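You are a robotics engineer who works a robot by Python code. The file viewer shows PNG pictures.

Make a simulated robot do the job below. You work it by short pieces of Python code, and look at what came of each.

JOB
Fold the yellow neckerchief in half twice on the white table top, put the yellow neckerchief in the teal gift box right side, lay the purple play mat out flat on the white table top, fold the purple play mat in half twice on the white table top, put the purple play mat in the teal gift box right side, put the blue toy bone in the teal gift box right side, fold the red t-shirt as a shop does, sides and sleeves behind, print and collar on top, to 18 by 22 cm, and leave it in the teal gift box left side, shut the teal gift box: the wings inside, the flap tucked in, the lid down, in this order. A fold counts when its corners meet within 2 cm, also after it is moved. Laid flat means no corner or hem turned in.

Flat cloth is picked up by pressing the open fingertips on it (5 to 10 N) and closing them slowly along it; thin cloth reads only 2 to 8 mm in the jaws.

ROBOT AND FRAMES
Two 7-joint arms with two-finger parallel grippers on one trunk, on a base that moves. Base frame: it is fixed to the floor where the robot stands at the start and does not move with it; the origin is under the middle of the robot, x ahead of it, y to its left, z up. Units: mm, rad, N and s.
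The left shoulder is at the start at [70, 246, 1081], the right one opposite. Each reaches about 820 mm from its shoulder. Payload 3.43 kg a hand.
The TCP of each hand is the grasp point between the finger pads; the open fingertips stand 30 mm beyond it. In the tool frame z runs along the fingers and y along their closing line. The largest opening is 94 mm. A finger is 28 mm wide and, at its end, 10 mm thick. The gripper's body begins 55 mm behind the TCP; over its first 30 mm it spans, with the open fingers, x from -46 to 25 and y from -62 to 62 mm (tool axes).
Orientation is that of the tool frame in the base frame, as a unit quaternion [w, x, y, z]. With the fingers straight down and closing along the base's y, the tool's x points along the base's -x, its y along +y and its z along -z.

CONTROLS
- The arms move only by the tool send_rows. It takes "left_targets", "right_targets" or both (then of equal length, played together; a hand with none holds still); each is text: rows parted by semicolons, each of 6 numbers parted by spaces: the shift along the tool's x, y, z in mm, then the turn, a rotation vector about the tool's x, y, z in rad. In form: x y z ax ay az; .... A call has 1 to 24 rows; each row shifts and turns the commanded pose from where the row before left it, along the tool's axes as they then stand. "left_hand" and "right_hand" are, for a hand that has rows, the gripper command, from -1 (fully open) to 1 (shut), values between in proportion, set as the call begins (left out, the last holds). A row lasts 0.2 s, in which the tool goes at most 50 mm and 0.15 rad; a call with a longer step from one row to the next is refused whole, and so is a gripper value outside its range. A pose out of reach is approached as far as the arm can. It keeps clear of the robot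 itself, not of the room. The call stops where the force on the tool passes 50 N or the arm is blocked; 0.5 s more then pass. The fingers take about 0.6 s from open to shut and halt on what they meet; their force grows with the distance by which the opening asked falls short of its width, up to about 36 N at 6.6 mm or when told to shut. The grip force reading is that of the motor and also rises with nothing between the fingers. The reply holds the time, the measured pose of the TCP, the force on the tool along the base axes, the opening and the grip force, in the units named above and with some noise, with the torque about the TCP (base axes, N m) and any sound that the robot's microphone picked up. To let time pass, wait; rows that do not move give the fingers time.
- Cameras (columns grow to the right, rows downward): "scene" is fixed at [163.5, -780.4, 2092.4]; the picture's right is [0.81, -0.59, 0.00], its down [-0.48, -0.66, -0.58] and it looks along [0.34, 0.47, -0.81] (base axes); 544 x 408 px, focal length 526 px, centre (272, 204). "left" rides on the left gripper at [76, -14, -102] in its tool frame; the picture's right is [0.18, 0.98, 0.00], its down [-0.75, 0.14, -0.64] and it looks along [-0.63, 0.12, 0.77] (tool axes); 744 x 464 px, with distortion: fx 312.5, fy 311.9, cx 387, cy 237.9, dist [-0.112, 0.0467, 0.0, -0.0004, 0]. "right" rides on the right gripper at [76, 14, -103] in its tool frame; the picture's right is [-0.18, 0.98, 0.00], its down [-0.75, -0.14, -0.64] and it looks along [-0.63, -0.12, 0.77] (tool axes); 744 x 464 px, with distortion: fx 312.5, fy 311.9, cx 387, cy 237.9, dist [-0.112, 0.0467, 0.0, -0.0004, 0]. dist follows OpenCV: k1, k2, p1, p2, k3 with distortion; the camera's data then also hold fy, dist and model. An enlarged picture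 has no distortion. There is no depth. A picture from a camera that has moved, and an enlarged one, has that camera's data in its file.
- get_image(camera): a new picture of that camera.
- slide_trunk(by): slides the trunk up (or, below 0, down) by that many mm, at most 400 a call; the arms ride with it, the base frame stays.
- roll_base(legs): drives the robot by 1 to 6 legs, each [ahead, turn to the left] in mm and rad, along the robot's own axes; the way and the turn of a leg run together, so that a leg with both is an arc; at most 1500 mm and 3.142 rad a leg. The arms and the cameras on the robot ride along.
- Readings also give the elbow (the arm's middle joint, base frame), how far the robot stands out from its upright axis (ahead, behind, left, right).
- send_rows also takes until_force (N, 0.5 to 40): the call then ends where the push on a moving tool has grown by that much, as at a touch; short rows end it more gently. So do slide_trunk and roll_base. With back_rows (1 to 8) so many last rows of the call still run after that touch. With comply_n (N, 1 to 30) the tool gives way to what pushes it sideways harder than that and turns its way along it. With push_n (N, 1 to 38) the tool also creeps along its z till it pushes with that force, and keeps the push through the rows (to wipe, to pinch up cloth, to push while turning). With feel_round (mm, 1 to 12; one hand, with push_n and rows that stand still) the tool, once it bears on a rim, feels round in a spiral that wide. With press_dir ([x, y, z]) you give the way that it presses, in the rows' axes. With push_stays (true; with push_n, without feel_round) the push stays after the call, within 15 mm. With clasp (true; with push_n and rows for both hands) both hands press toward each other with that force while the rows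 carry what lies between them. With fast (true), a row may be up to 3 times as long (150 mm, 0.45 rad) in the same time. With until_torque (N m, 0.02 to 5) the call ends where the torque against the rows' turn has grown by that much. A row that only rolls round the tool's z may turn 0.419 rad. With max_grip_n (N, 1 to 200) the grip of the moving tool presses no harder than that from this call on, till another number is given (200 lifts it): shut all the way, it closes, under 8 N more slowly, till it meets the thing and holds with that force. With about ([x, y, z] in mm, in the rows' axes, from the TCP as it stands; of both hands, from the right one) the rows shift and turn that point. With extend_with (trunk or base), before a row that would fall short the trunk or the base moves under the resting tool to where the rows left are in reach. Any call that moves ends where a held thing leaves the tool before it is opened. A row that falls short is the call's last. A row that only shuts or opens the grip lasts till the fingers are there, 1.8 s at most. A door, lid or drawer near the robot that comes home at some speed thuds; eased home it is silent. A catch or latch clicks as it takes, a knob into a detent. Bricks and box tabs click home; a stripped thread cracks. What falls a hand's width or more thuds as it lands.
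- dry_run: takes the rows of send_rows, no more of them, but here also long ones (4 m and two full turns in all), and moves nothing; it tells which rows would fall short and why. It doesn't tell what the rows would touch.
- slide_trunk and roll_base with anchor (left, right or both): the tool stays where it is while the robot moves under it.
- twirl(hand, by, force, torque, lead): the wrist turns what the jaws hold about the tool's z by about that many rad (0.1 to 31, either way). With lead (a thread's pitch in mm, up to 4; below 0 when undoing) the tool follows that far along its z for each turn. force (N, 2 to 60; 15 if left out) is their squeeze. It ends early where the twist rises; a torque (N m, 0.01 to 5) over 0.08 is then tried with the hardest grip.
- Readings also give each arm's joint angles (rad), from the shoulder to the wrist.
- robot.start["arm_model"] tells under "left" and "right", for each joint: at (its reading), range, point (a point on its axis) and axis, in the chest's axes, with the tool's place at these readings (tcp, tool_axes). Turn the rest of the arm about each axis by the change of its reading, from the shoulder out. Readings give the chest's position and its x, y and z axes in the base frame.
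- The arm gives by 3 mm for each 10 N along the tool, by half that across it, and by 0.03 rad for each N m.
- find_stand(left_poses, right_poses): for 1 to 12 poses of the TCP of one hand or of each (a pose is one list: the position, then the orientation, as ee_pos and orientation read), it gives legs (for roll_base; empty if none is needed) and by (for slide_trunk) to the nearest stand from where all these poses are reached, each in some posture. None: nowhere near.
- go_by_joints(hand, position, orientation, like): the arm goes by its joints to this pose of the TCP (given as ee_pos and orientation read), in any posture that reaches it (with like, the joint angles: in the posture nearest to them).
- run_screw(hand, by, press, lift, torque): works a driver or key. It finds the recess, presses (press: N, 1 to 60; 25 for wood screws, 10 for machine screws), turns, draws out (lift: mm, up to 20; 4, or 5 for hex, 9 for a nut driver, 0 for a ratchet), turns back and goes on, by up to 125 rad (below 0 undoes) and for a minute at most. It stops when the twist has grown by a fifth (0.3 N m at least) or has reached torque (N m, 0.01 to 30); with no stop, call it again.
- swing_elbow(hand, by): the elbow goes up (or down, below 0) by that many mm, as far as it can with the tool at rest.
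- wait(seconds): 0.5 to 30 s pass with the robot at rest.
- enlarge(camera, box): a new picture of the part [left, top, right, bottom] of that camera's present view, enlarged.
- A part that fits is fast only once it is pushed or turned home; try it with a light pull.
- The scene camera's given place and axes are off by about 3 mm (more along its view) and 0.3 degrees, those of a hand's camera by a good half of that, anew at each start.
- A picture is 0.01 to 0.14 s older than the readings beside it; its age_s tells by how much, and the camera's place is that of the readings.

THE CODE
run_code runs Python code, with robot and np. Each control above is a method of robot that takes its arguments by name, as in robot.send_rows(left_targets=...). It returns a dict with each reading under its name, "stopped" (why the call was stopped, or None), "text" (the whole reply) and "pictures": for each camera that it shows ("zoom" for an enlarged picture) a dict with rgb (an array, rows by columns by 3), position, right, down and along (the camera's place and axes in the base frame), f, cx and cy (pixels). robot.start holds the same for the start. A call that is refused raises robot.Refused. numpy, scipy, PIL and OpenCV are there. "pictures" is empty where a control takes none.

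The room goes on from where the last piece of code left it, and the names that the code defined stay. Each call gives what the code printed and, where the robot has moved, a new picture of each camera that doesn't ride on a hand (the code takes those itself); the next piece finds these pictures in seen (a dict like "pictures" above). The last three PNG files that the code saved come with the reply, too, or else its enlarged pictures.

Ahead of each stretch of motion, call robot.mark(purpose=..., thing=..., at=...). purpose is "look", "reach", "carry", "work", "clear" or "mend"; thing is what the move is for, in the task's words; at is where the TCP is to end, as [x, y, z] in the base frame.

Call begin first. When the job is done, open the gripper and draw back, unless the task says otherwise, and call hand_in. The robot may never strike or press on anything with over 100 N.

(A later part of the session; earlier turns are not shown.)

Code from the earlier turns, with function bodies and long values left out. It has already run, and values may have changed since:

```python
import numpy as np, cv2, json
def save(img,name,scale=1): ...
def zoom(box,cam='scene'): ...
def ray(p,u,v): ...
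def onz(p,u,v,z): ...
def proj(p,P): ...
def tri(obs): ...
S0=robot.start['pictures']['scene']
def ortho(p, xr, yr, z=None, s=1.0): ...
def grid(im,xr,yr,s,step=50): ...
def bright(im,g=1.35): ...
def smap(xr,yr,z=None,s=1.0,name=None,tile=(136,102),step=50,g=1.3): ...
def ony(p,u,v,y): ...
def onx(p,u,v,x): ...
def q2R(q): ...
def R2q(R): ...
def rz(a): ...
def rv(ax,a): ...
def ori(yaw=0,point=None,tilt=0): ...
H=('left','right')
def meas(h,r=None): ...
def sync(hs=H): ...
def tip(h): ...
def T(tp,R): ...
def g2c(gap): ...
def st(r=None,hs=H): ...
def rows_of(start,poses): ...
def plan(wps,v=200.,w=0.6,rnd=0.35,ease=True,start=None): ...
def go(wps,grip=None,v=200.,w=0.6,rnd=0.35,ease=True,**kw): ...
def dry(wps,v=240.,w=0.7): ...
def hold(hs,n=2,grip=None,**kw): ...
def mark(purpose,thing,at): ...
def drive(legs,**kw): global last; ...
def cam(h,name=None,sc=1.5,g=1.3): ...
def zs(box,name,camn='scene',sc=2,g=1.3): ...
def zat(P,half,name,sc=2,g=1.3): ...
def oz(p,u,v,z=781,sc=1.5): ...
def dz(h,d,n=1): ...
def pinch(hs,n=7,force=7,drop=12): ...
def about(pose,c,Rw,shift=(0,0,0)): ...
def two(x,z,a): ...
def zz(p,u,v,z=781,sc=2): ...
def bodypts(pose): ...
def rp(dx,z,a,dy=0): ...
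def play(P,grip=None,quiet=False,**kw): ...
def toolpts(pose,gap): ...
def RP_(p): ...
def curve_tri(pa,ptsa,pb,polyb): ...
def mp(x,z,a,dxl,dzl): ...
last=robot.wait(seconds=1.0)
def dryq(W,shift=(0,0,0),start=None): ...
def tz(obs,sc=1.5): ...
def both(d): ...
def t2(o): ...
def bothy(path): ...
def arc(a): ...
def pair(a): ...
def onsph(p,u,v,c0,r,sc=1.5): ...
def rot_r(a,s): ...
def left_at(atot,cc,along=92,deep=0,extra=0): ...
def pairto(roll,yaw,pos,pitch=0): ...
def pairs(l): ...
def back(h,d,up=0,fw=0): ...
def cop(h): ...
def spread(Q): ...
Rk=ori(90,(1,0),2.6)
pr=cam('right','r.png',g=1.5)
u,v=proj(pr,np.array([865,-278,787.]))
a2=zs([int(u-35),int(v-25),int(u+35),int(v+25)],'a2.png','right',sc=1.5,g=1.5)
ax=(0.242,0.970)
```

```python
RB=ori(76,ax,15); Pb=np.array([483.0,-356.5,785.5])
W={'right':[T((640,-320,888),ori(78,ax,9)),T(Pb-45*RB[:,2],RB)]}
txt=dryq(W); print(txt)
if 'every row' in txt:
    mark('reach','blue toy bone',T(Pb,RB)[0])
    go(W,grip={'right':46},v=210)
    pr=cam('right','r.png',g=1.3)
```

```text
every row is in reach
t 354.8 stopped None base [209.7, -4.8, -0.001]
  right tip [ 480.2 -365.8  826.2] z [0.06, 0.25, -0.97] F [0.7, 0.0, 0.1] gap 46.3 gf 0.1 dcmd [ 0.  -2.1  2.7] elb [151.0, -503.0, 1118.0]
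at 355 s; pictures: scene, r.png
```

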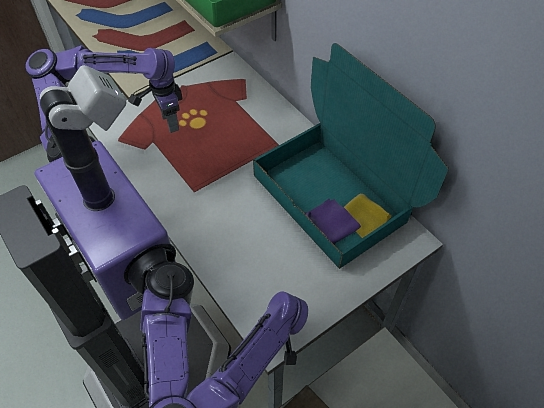

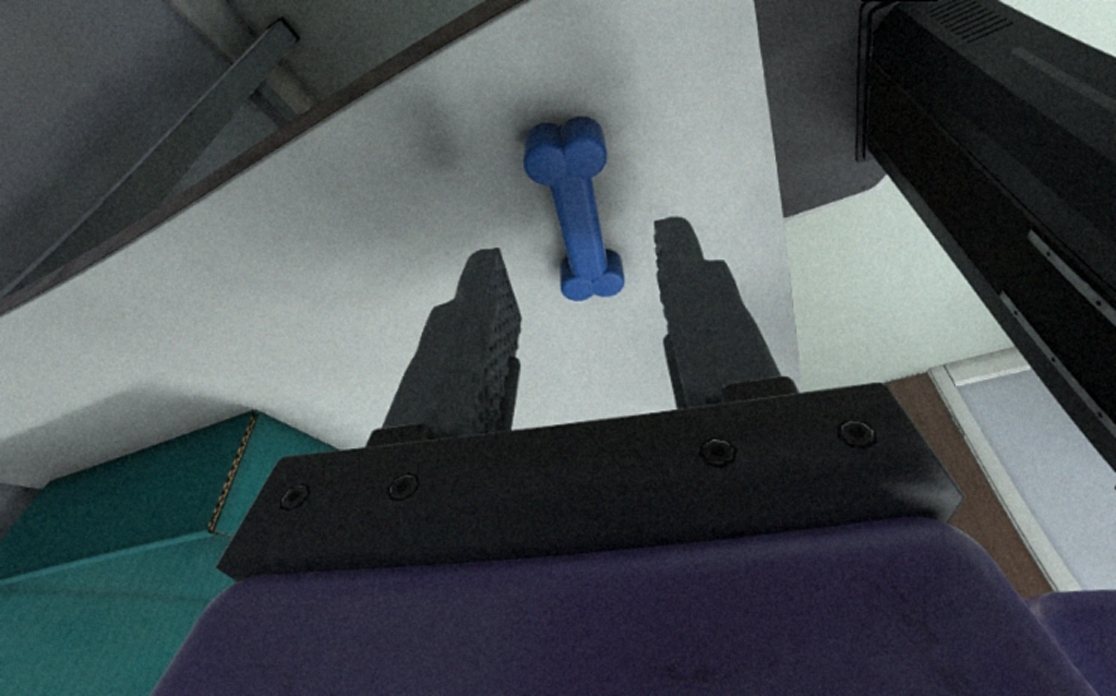

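```python
K=[oz(pr,*uv,793.5) for uv in ((546,165),(586,157),(577,288),(608,284))]; print(np.round(K,1).tolist())
cb=np.mean(K,0); axv=(K[2]+K[3]-K[0]-K[1]); axv/=np.linalg.norm(axv); print(cb,axv)
cb=cb-1.2*RB[:,1]
sync(['right'])
W={'right':[T((cb[0],cb[1]-1,786.5),RB)]}
go(W,v=70)
r=hold(['right'],4,grip={'right':0},max_grip_n=12)
pr=cam('right','r.png',g=1.3)
```

```text
[[481.1, -388.7, 793.5], [467.9, -385.5, 793.5], [496.9, -330.2, 793.5], [483.9, -326.3, 793.5]]
[ 482.5 -357.7  793.5] [0.3 1.  0. ]
t 356.0 stopped None base [209.7, -4.8, -0.001]
  right tip [ 484.  -359.3  786.7] z [0.06, 0.25, -0.97] F [0.7, -0.2, 0.2] gap 46.3 gf 0.1 dcmd [-0.5  0.4 -0.2] elb [169.0, -513.0, 1112.0]
t 359.2 stopped None base [209.7, -4.8, -0.001]
  right tip [ 483.9 -359.   786. ] z [0.06, 0.25, -0.97] F [0.2, -0.2, 0.4] gap 14.4 gf 10.0 dcmd [-0.3  0.1  0.5] elb [170.0, -513.0, 1112.0]
at 359 s; pictures: scene, r.png
```

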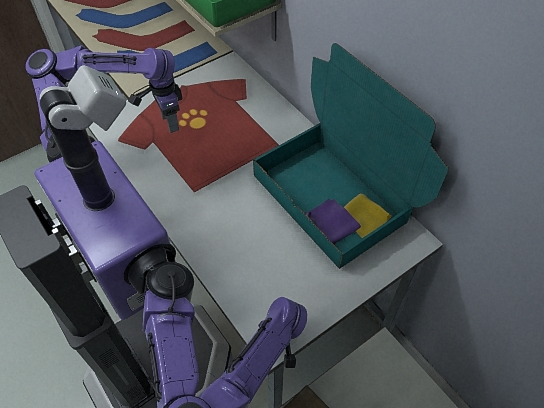

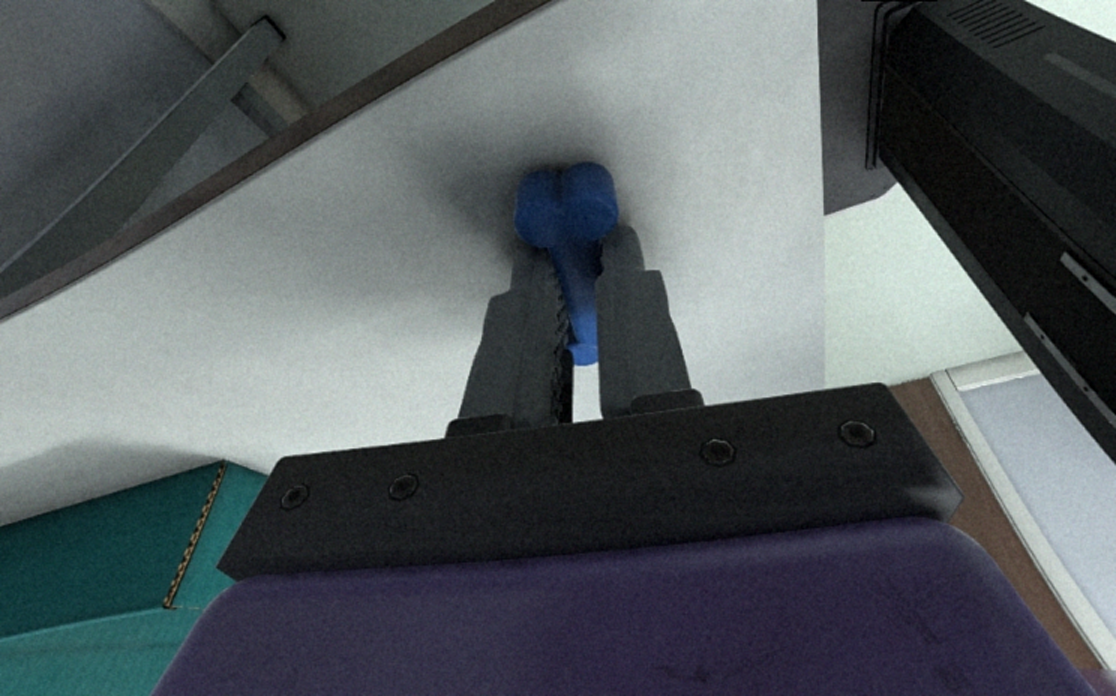

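```python
sync(['right']); Pd=np.array([806,-186,795.8])
W={'right':[T((492,-358,830),RB),T((640,-290,895),RB),T((790,-195,895),RB),T(Pd+np.array([0,0,45]),RB),T(Pd,RB)]}
txt=dryq(W); print(txt)
if 'every row' in txt:
    mark('carry','blue toy bone',T(Pd,RB)[0])
    go(W,v=[110,220,220,130,60])
    pr=cam('right','r.png',g=1.5)
```

```text
every row is in reach
t 363.3 stopped None base [209.7, -4.8, -0.001]
  right tip [ 805.8 -185.7  796.6] z [0.06, 0.25, -0.97] F [0.6, 0.0, 0.2] gap 14.4 gf 9.9 dcmd [ 0.1 -0.2 -0.8] elb [508.0, -420.0, 1021.0]
at 363 s; pictures: scene, r.png
```

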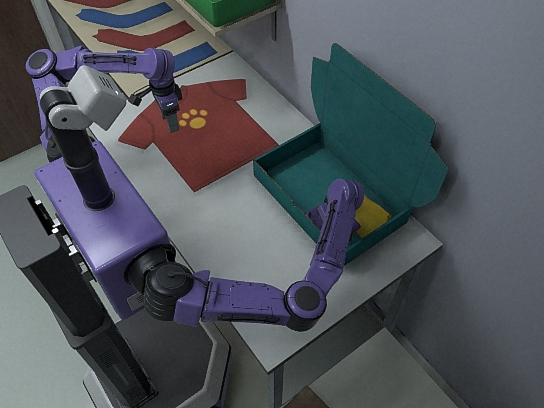

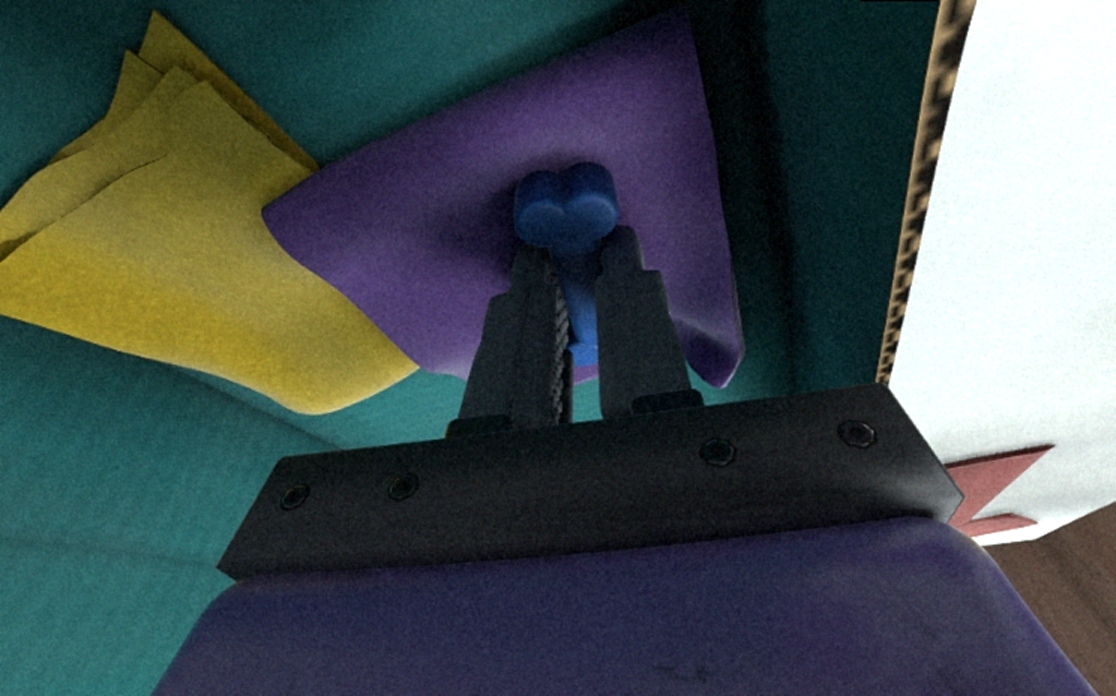

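```python
mark('clear','blue toy bone',(740,-195,960))
hold(['right'],1,grip={'right':29},quiet=True)
go({'right':[T(Pd-35*RB[:,2],RB),T((790,-195,900),ori(76,ax,8)),T((740,-185,935),ori(70))]},v=[60,160,170])
pr=cam('right','r.png',g=1.5)
u,v=proj(pr,np.array([877,-115,787.])); print(u,v)
a=zs([int(u-22),int(v-15),int(u+22),int(v+15)],'a.png','right',sc=1.5,g=1.8)
```

```text
t 366.2 stopped None base [209.7, -4.8, -0.001]
  right tip [ 739.6 -186.   935.7] z [0.0, 0.0, -1.0] F [1.0, -0.2, 0.4] gap 29.3 gf 0.2 dcmd [ 0.5  1.1 -0.7] elb [509.0, -427.0, 1109.0]
314.5605279649438 218.95737435500624
at 366 s; pictures: scene, r.png, a.png
```

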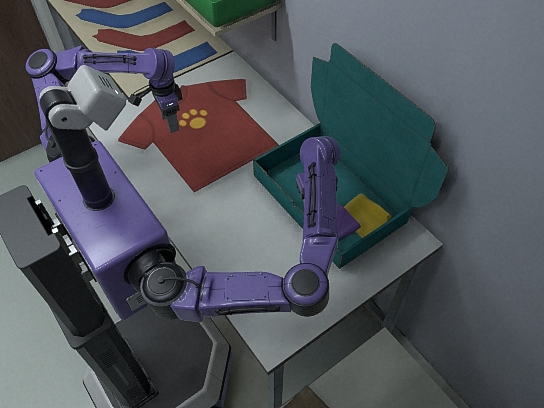

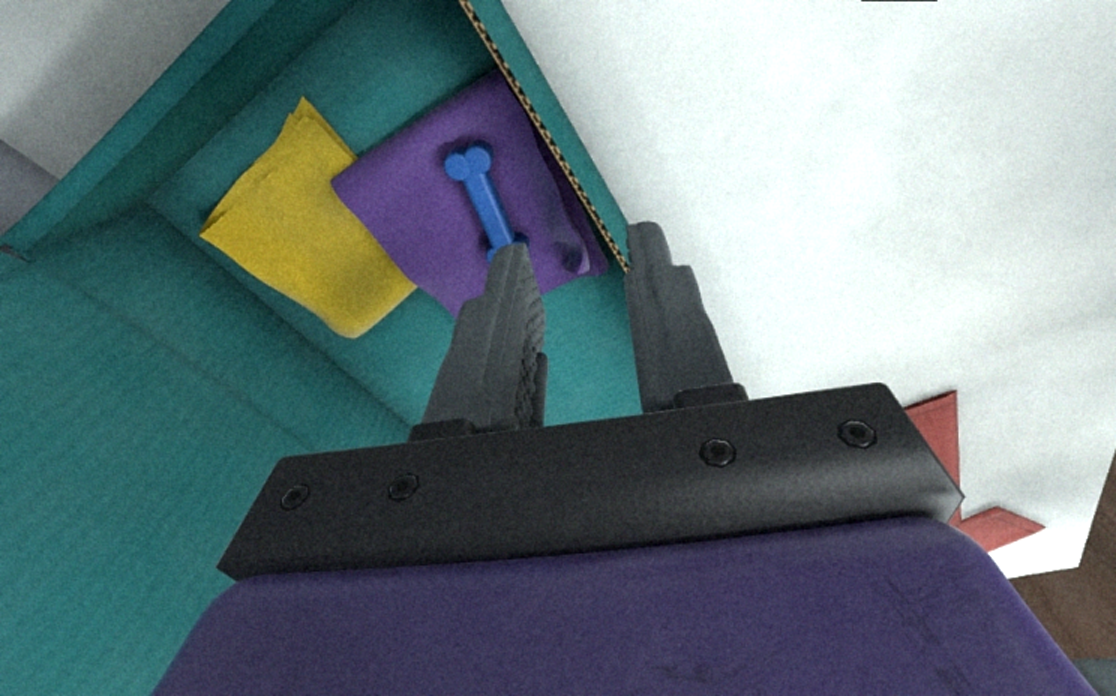

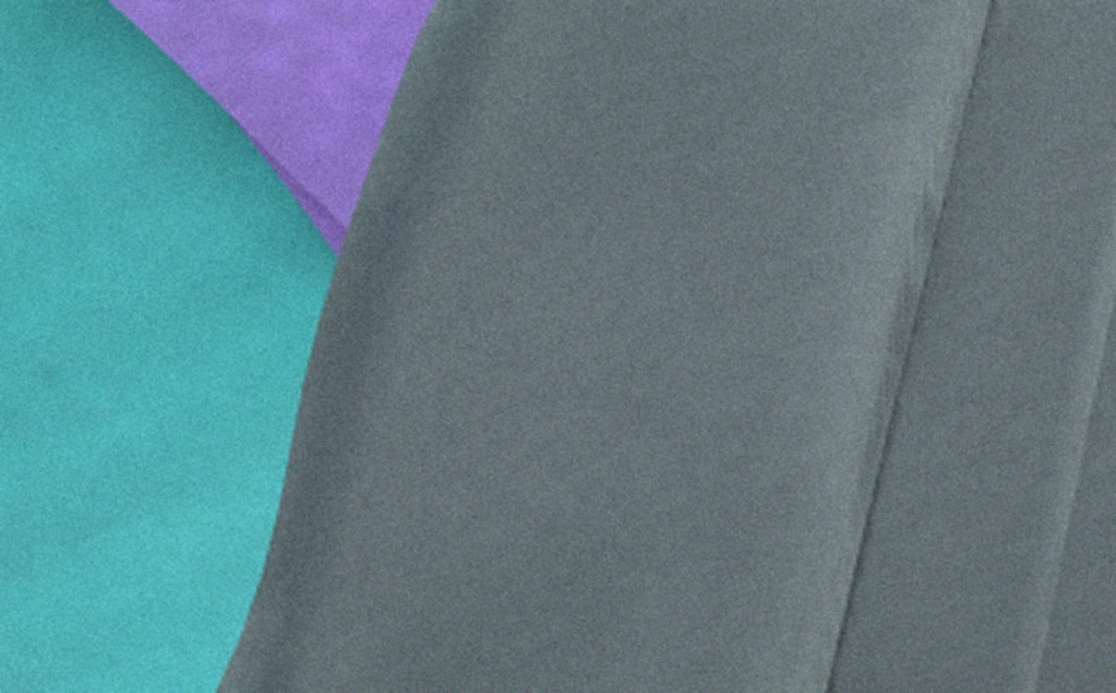

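```python
_=smap((420,1040),(120,680),z=782,s=1.5,name='m.png',step=50,g=1.4)
pl=cam('left','l.png',g=1.4)
u,v=proj(pl,np.array([560,166,782.])); print(u,v)
a=zs([int(u-50),int(v-35),int(u+50),int(v+35)],'a.png','left',sc=1.5,g=1.6)
```

```text
255.70835410478034 73.42737738494367
at 366 s; pictures: m.png, l.png, a.png
```

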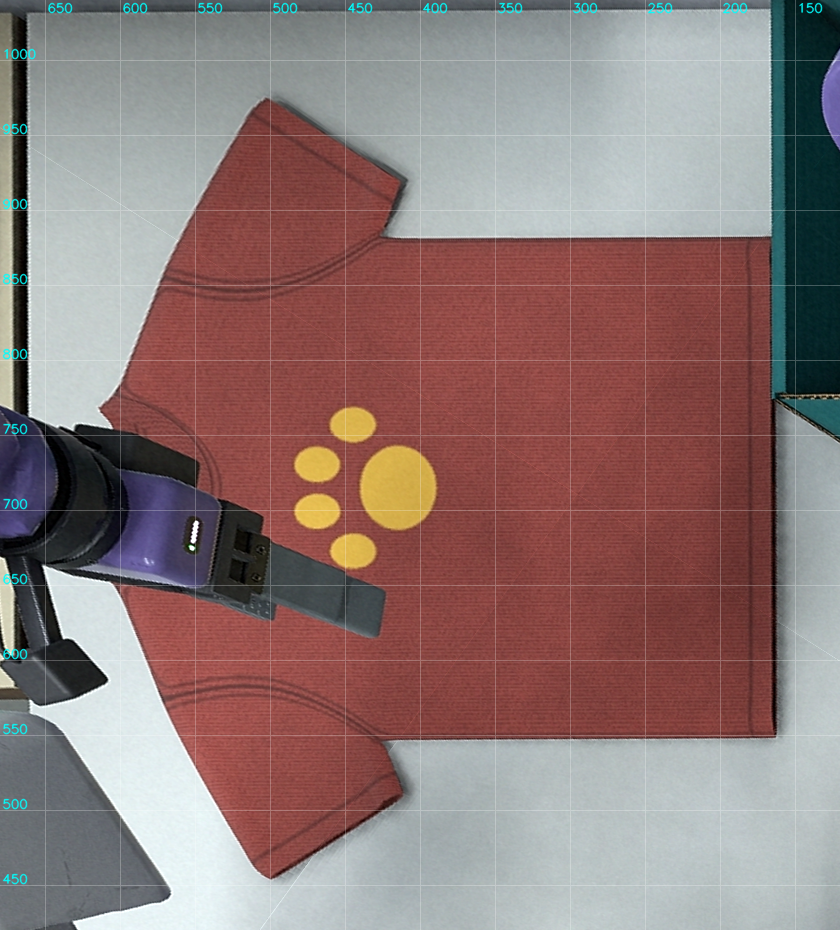

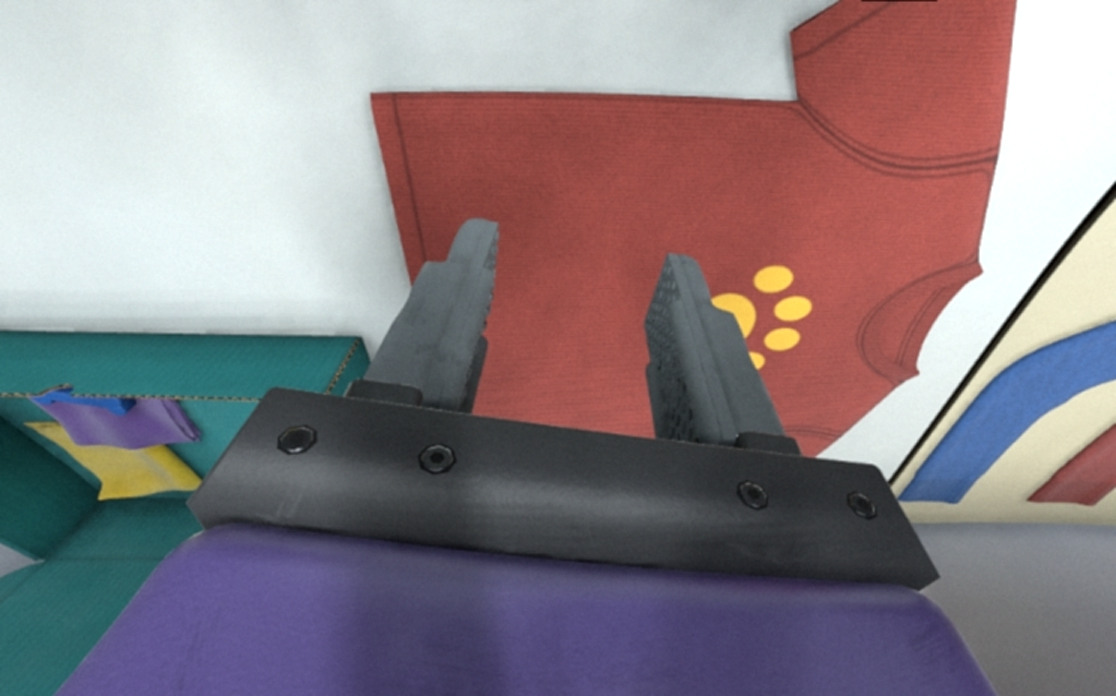

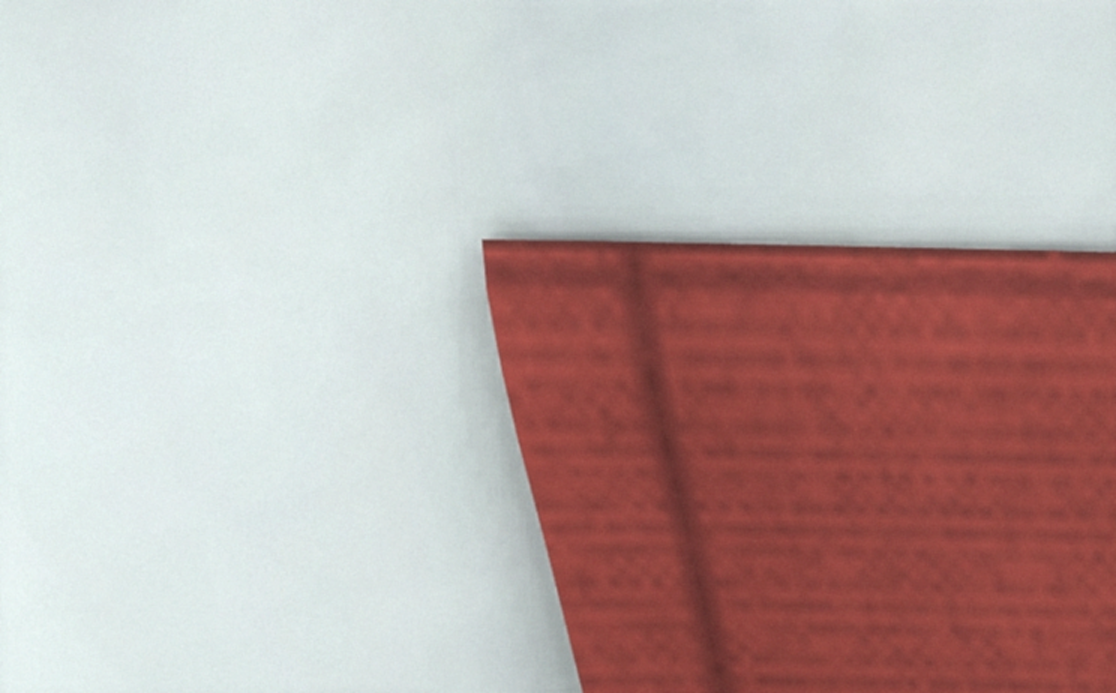

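```python
a=zat((580,165,782),12,'a.png',sc=2,g=1.7)
b=zat((485,455,782),16,'b.png',sc=2,g=1.7)
c=zs([560,160,670,270],'c.png','left',sc=1.5,g=1.6)
```

```text
at 366 s; pictures: a.png, b.png, c.png
```

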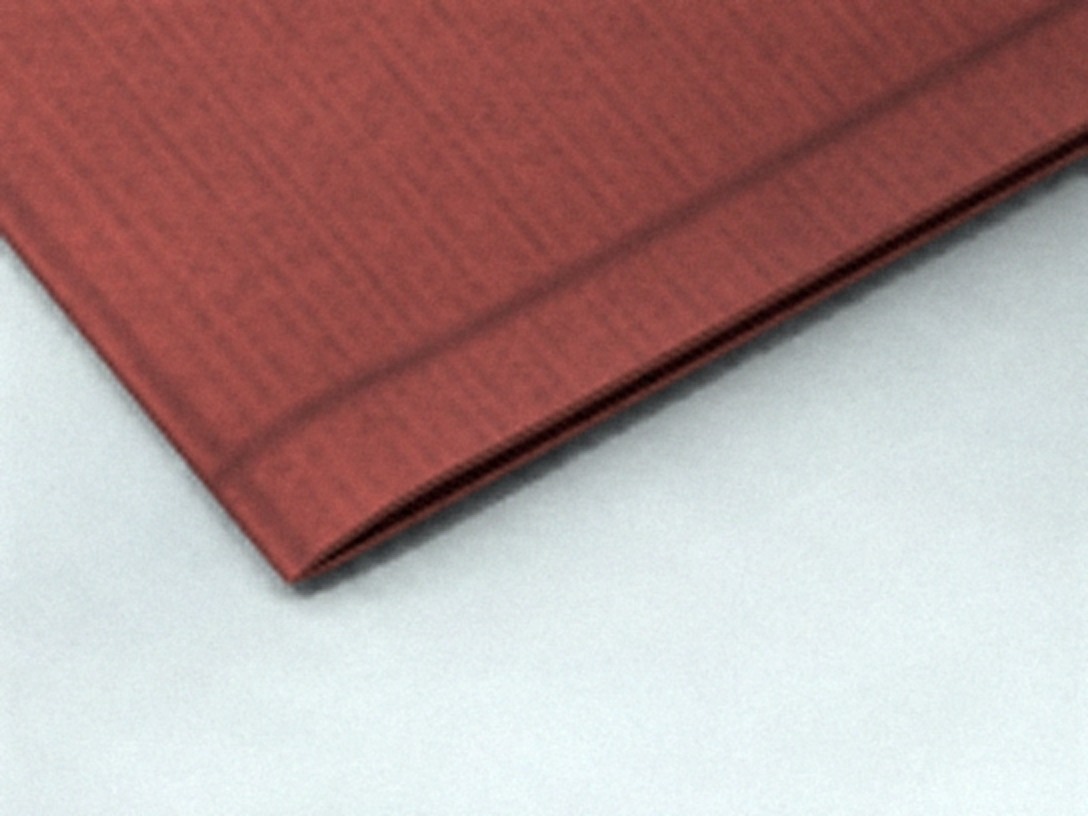

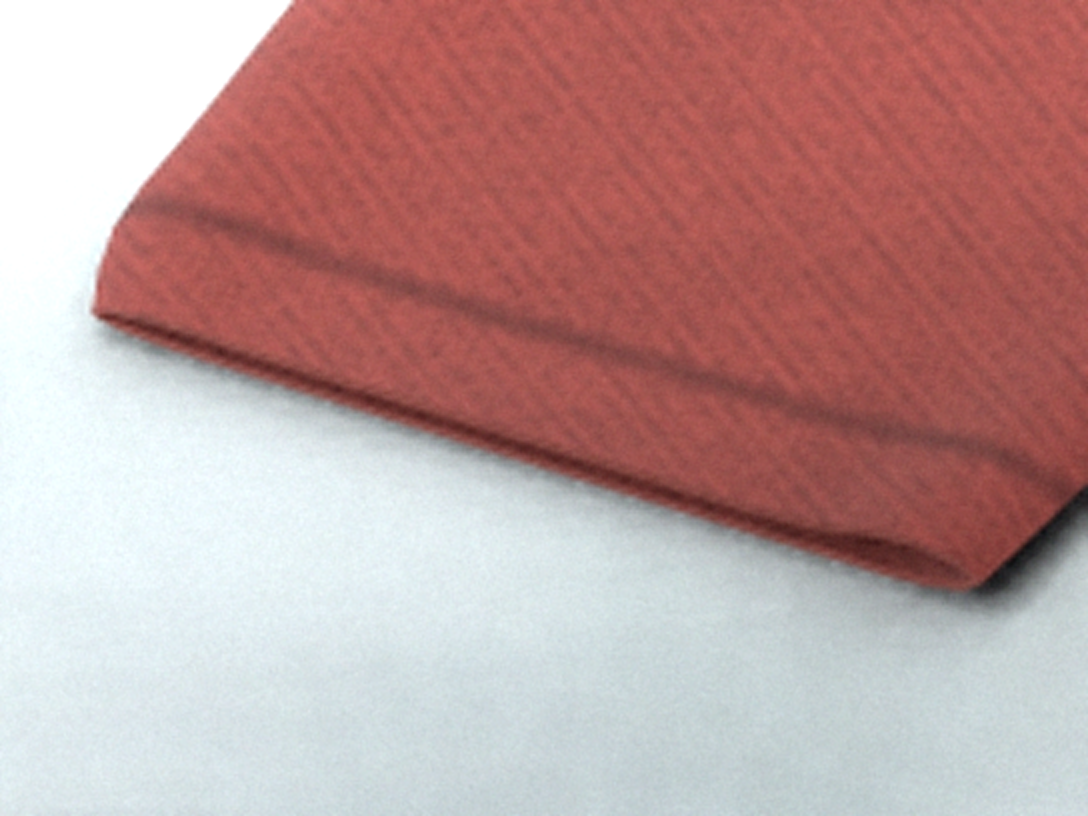

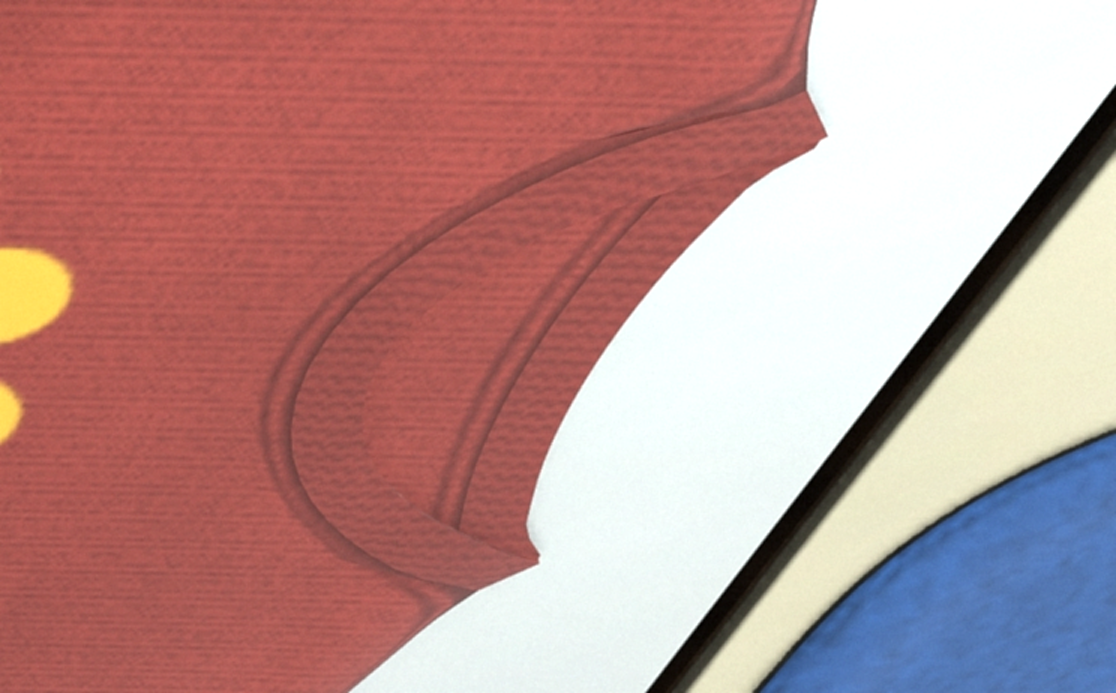

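```python
print(last['chest position'],last['chest axes'],last['robot x, y, heading'])
print('hem near',oz(pl,371,93,782).round(1),'armpit',oz(pl,797,100,782).round(1),'neck',oz(pl,983,272,782).round(1),oz(pl,919,373,782).round(1),'print lobes',oz(pl,793,308,783).round(1),oz(pl,783,339,783).round(1),'shoulder',oz(pl,997,158,782).round(1))
print('scene hem corner',zz(a,291,582,782).round(1))
def basepose():
    c=np.array(last['chest position']); X=np.array(last['chest axes'][0]); return np.array([c[0],c[1],np.degrees(np.arctan2(X[1],X[0]))])
def rel(pose,B,B0=None):
    """pose wanted with the base at B -> the same arm pose with the base at B0"""
    if B0 is None: B0=basepose()
    Rw=rz(B0[2]-B[2]); p,R=pose
    return (np.array([B0[0],B0[1],0])+Rw@(p-np.array([B[0],B[1],0])),Rw@R)
def relW(W,B): return {h:[rel(q,B) for q in W[h]] for h in W}
def side(path,yl=568,yr=186): return {'left':[T((x,yl,z),ori(-90,(1,0),p)) for x,z,p in path],'right':[T((x,yr,z),ori(90,(1,0),p)) for x,z,p in path]}
allp=[(621,880,0),(621,783,0),(720,870,0),(835,940,0),(720,860,10),(636,792,18),(811,850,0),(811,783,0),(596,940,0),(700,865,-10),(796,792,-18)]
for B in ([350,10,8],[340,10,8],[330,10,10],[350,10,12]):
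    W=relW(side(allp),B); print(B,dryq(W))
```

```text
[213.3, -0.3, 1081.2] [[1.0, -0.0005, -0.0002], [0.0005, 1.0, 0.0001], [0.0002, -0.0001, 1.0]] [209.7, -4.8, -0.001]
hem near [549.9 160.3 782. ] armpit [549.8 422.2 782. ] neck [665.  611.1 782. ] [772.7 610.  782. ] print lobes [702.8 463.5 783. ] [734.5 464.3 783. ] shoulder [579.1 570.2 782. ]
scene hem corner [548.9 163.  782. ]
[350, 10, 8] every row is in reach
[340, 10, 8] every row is in reach
[330, 10, 10] every row is in reach
[350, 10, 12] every row is in reach
at 366 s; pictures: scene
```

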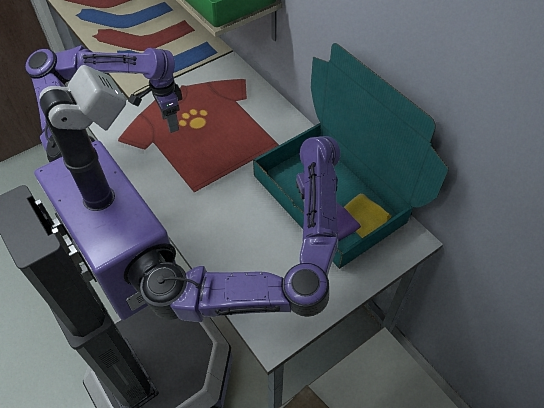

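```python
Wm={'left':[T((640,500,900),ori(-45)),T((638,386,783),ori(0)),T((638,386,1000),ori(0))],'right':[T((760,200,900),ori(135)),T((795,386,783),ori(180)),T((795,386,1000),ori(180))]}
for th in (30,35,40): print(th,dryq(relW(Wm,[345,10,th])))
S=seen['scene'] if 'scene' in seen else S0
for z in (1000,1100,1200): print('shelf corner if at z',z,onz(S0,222,34,z).round(0),onz(S0,277,6,z).round(0))
B1=[345,9,8]
W=relW({'left':[T((680,470,900),ori(-50)),T((622,565,860),ori(-90))],'right':[T((760,30,920),ori(85)),T((622,184,860),ori(90))]},B1)
print([(p+30*R[:,2]).round(0) for h in W for p,R in W[h]]); txt=dryq(W); print(txt)
```

```text
30 right hand would fall short: row 3 (row 3: the arm would meet the robot's body; short by 27.0 mm and 0.0 rad; the last pose is in reach with the trunk moved by 50.0 mm; with extend_with the robot looks for a place from which the rows are in reach)
35 every row is in reach
40 every row is in reach
shelf corner if at z 1000 [ 904.  521. 1000.] [1146.  540. 1000.]
shelf corner if at z 1100 [ 836.  402. 1100.] [1056.  420. 1100.]
shelf corner if at z 1200 [ 768.  283. 1200.] [ 966.  299. 1200.]
[array([609., 409., 900.]), array([565., 512., 860.]), array([627., -37., 920.]), array([512., 134., 860.])]
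every row is in reach
at 366 s; pictures: scene
```

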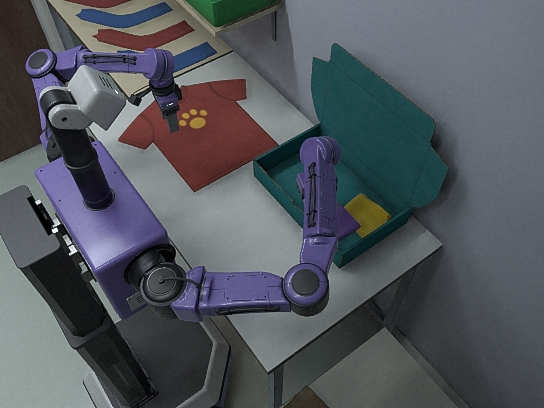

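```python
sh_=zs([160,0,300,105],'s.png',sc=1.5,g=1.5)
pl=cam('left'); P,R=meas('left')
Cl={k:R.T@np.array(pl[k]) for k in('right','down','along')}; Cl['pos']=R.T@(np.array(pl['position'])-P)
def fakecam(pose,src=pl,C=Cl):
    P,R=pose; d=dict(src); d['position']=list(P+R@C['pos'])
    for k in('right','down','along'): d[k]=list(R@C[k])
    return d
f1=fakecam(T((532.5,10.9,934.6),ori(0,(1,0),90))); f2=fakecam(T((505.2,10.5,955.5),ori(0,(1,0),63)))
print(t2([(f1,866,347,1.5),(f2,853,454,1.5),(S0,226,32,1)]))
print(t2([(f1,798,247,1.5),(f2,781,388,1.5),(S0,279,8,1)]))
```

```text
(array([ 827.8,  390.4, 1122. ]), [7.8, 8.0, 14.6])
(array([1046.9,  399. , 1107.3]), [14.2, 15.6, 1.6])
at 366 s; pictures: s.png
```

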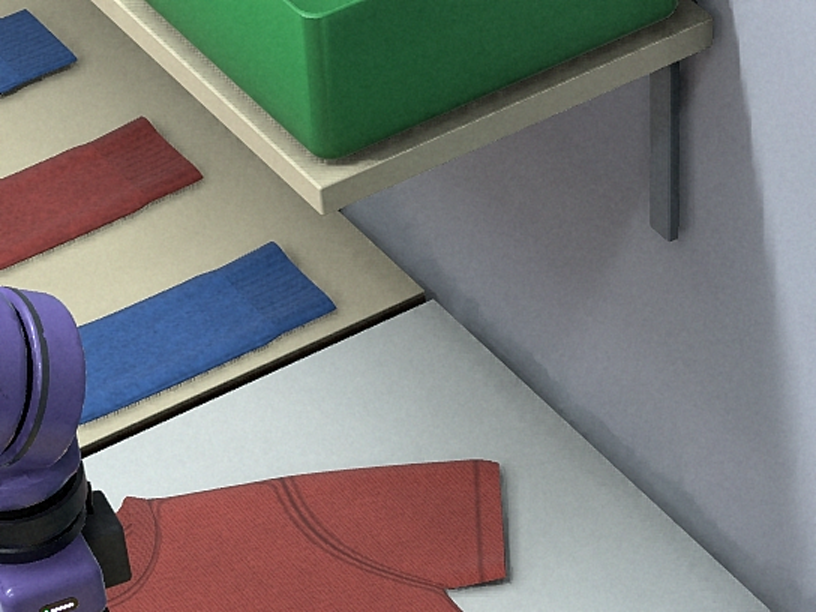

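```python
print('front under',t2([(f1,866,347,1.5),(f2,853,454,1.5),(sh_,322,214,1.5)]))
print('back under',t2([(f1,798,247,1.5),(f2,781,388,1.5),(sh_,711,47,1.5)]))
print('bracket foot',t2([(f1,866,159,1.5),(f2,802,308,1.5),(sh_,668,239,1.5)]))
for z in (1080,1090,1100,1110): print(z,oz(sh_,322,214,z).round(0),oz(sh_,711,47,z).round(0),oz(sh_,75,0,z).round(0))
print('wall at table',oz(sh_,432,298,780).round(0))
```

```text
front under (array([ 803.8,  380.7, 1115.8]), [3.2, 1.5, 3.6])
back under (array([1052.8,  399.6, 1107.6]), [12.6, 17.9, 6.9])
bracket foot (array([1049.7,  419.9,  968.2]), [2.0, 1.6, 2.0])
1080 [ 825.  427. 1080.] [1081.  425. 1080.] [ 817.  673. 1080.]
1090 [ 819.  415. 1090.] [1072.  413. 1090.] [ 810.  659. 1090.]
1100 [ 812.  403. 1100.] [1063.  402. 1100.] [ 804.  644. 1100.]
1110 [ 806.  391. 1110.] [1053.  390. 1110.] [ 797.  630. 1110.]
wall at table [1033.  666.  780.]
at 366 s; pictures: none, as the robot has not moved
```

```python
def shelfgap(pose):
    p,R=pose; pts=[(q,0) for q in bodypts(pose)]+[(p-190*R[:,2],58),(p-140*R[:,2],50)]
    lo=np.array([800,380,1100.]); hi=np.array([1060,1400,1400.])
    return min(np.linalg.norm(np.maximum(np.maximum(lo-q,q-hi),0))-r for q,r in pts)
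p1=[(622,860,0),(622,783,0),(720,872,22),(822,940,42),(785,905,40),(640,800,28),(510,795,24),(540,850,10),(682,850,0),(682,783,0),(468,940,0),(560,872,-5),(670,792,-10)]
W=side(p1,566,184); print(dryq(W)); print([round(shelfgap(q)) for q in W['left']])
```

```text
right hand would fall short: row 13 (row 13: joint 2 at its end (1 is at the shoulder); short by 6.0 mm and 0.0 rad; the last pose is in reach with the trunk moved by -50.0 mm; with extend_with the robot looks for a place from which the rows are in reach)
[121, 145, 106, 34, 79, 226, 330, 242, 64, 95, 274, 163, 71]
at 366 s; pictures: scene
```

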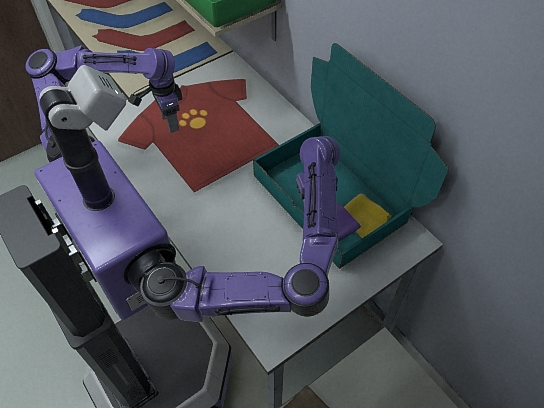

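```python
sync()
W={'left':[T((600,440,915),ori(-50)),T((622,562,850),ori(-88)),T((622.5,565,800),ori(-90))],'right':[T((670,10,915),ori(82)),T((624,178,850),ori(90)),T((622.5,184,800),ori(90))]}
txt=dryq(W); print(txt)
if 'every row' in txt:
    mark('reach','red t-shirt',(622.5,565,830))
    go(W,grip={'left':52,'right':52},v=[210,200,100],w=0.7)
    pl=cam('left','l.png',g=1.3); pr=cam('right','r.png',g=1.4)
```

```text
every row is in reach
t 369.6 stopped None base [209.7, -4.8, -0.001]
  left tip [622.7 565.2 800.4] z [-0.0, -0.0, -1.0] F [0.1, 0.5, 0.7] gap 50.4 gf 0.0 dcmd [-0.2 -0.3 -0.4] elb [291.0, 536.0, 1061.0]
  right tip [622.8 184.8 799.4] z [0.0, -0.01, -1.0] F [1.0, 0.5, 0.5] gap 52.3 gf 0.0 dcmd [-0.3 -1.   0.6] elb [552.0, -141.0, 1044.0]
at 370 s; pictures: scene, l.png, r.png
```

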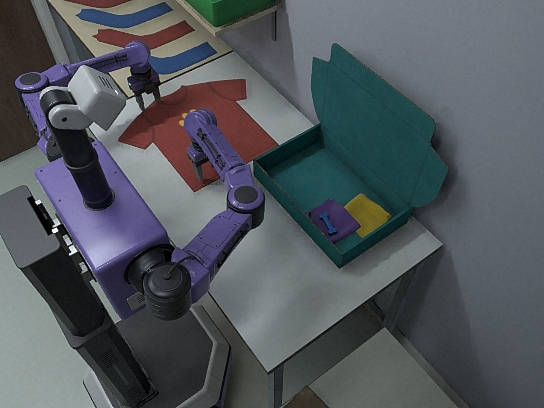

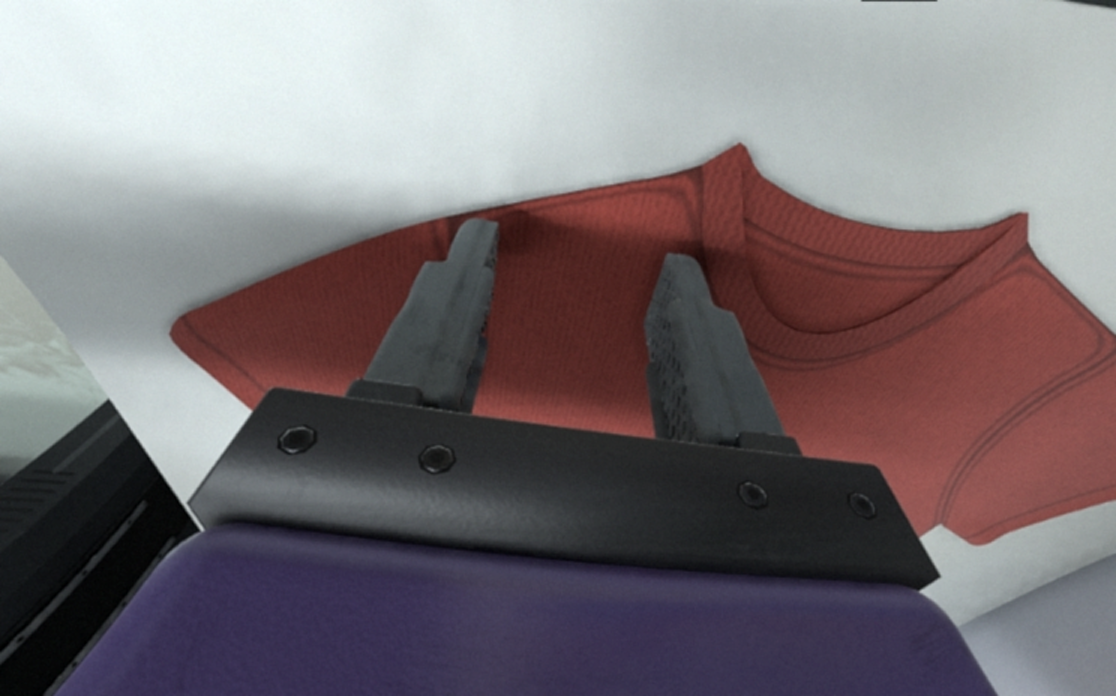

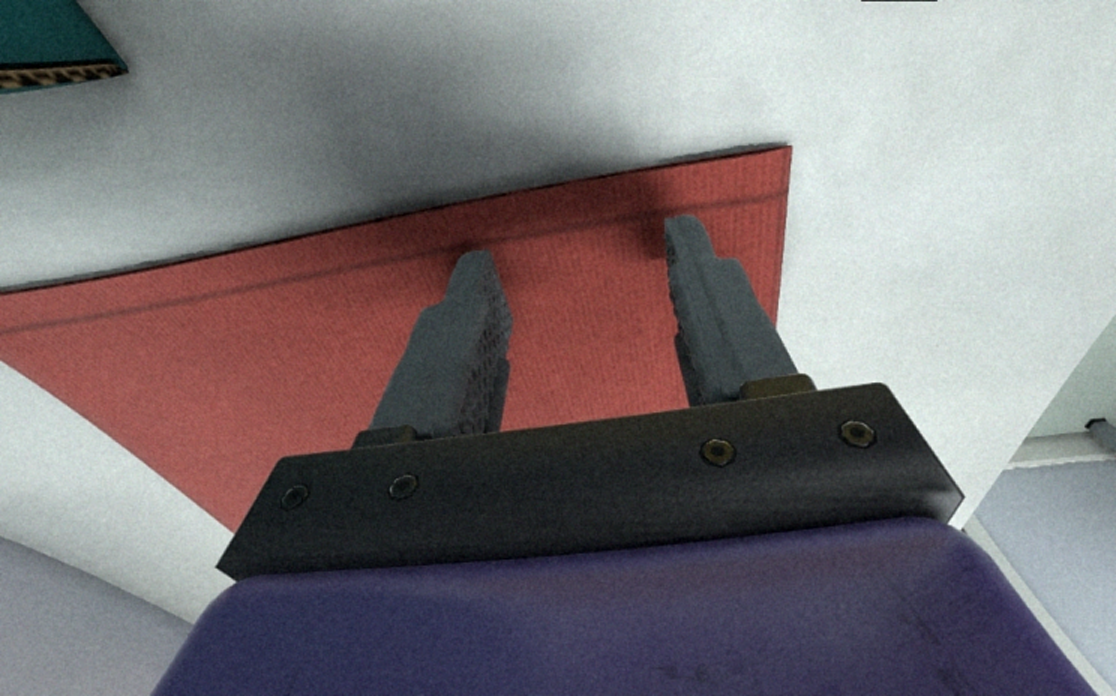

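```python
print('hem corner',oz(pr,792,146,783).round(1),'hem mid',oz(pr,570,183,784).round(1),'far side',oz(pr,100,440,783).round(1))
print('neck',oz(pl,742,144,783).round(1),oz(pl,1027,213,783).round(1),'seam',oz(pl,497,208,783).round(1),oz(pl,600,187,783).round(1),'sleeve',oz(pl,172,333,783).round(1))
b=zat((872,-122,786),11,'b.png',sc=2,g=1.8)
```

```text
hem corner [551.2 159.1 783. ] hem mid [621.8 158.7 784. ] far side [891.3 240.8 783. ]
neck [664.5 611.5 783. ] [772.3 611.2 783. ] seam [592.1 576.4 783. ] [624.3 589.5 783. ] sleeve [458.2 499.  783. ]
at 370 s; pictures: b.png
```

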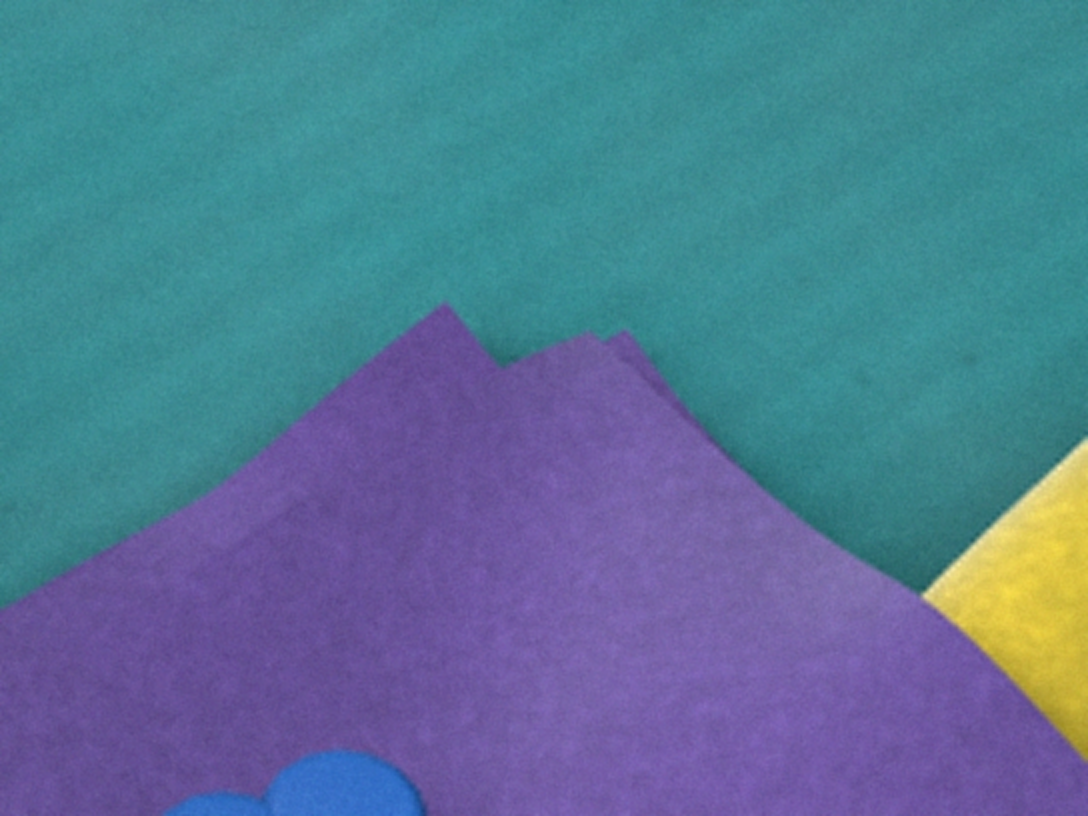

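```python
mark('work','red t-shirt',(623.5,564,813))
go({'left':[T((623.5,564,792),ori(-90))],'right':[T((623.5,182,792),ori(90))]},grip={'left':54,'right':54},v=40)
pinch(H,n=7,force=9,drop=13); sync()
pl=cam('left','l.png',g=1.3); pr=cam('right','r.png',g=1.5)
a=zs([335,110,435,210],'a.png','right',sc=1.5,g=1.9)
```

```text
t 370.7 stopped None base [209.7, -4.8, -0.001]
  left tip [624.  564.3 792.7] z [-0.0, -0.0, -1.0] F [-0.1, 0.8, 0.6] gap 53.5 gf 0.0 dcmd [-0.5 -0.4 -0.7] elb [293.0, 536.0, 1063.0]
  right tip [623.6 183.1 791.9] z [-0.0, -0.0, -1.0] F [0.9, 0.4, 0.2] gap 52.3 gf 0.1 dcmd [-0.1 -1.2  0.1] elb [552.0, -143.0, 1041.0]
touch [array([623.5, 564.1, 782.7]), array([623.3, 182.6, 783.1])] True
t 376.1 stopped None base [209.7, -4.8, -0.001]
  left tip [623.6 563.3 782.1] z [0.0, -0.0, -1.0] F [0.6, -0.8, 9.4] gap 4.1 gf 36.1 dcmd [0. 0. 0.] elb [295.0, 536.0, 1064.0]
  right tip [622.4 182.  782.5] z [0.0, 0.0, -1.0] F [-0.3, 0.6, 8.9] gap 5.3 gf 36.0 dcmd [0. 0. 0.] elb [552.0, -143.0, 1038.0]
at 376 s; pictures: scene, l.png, r.png, a.png
```

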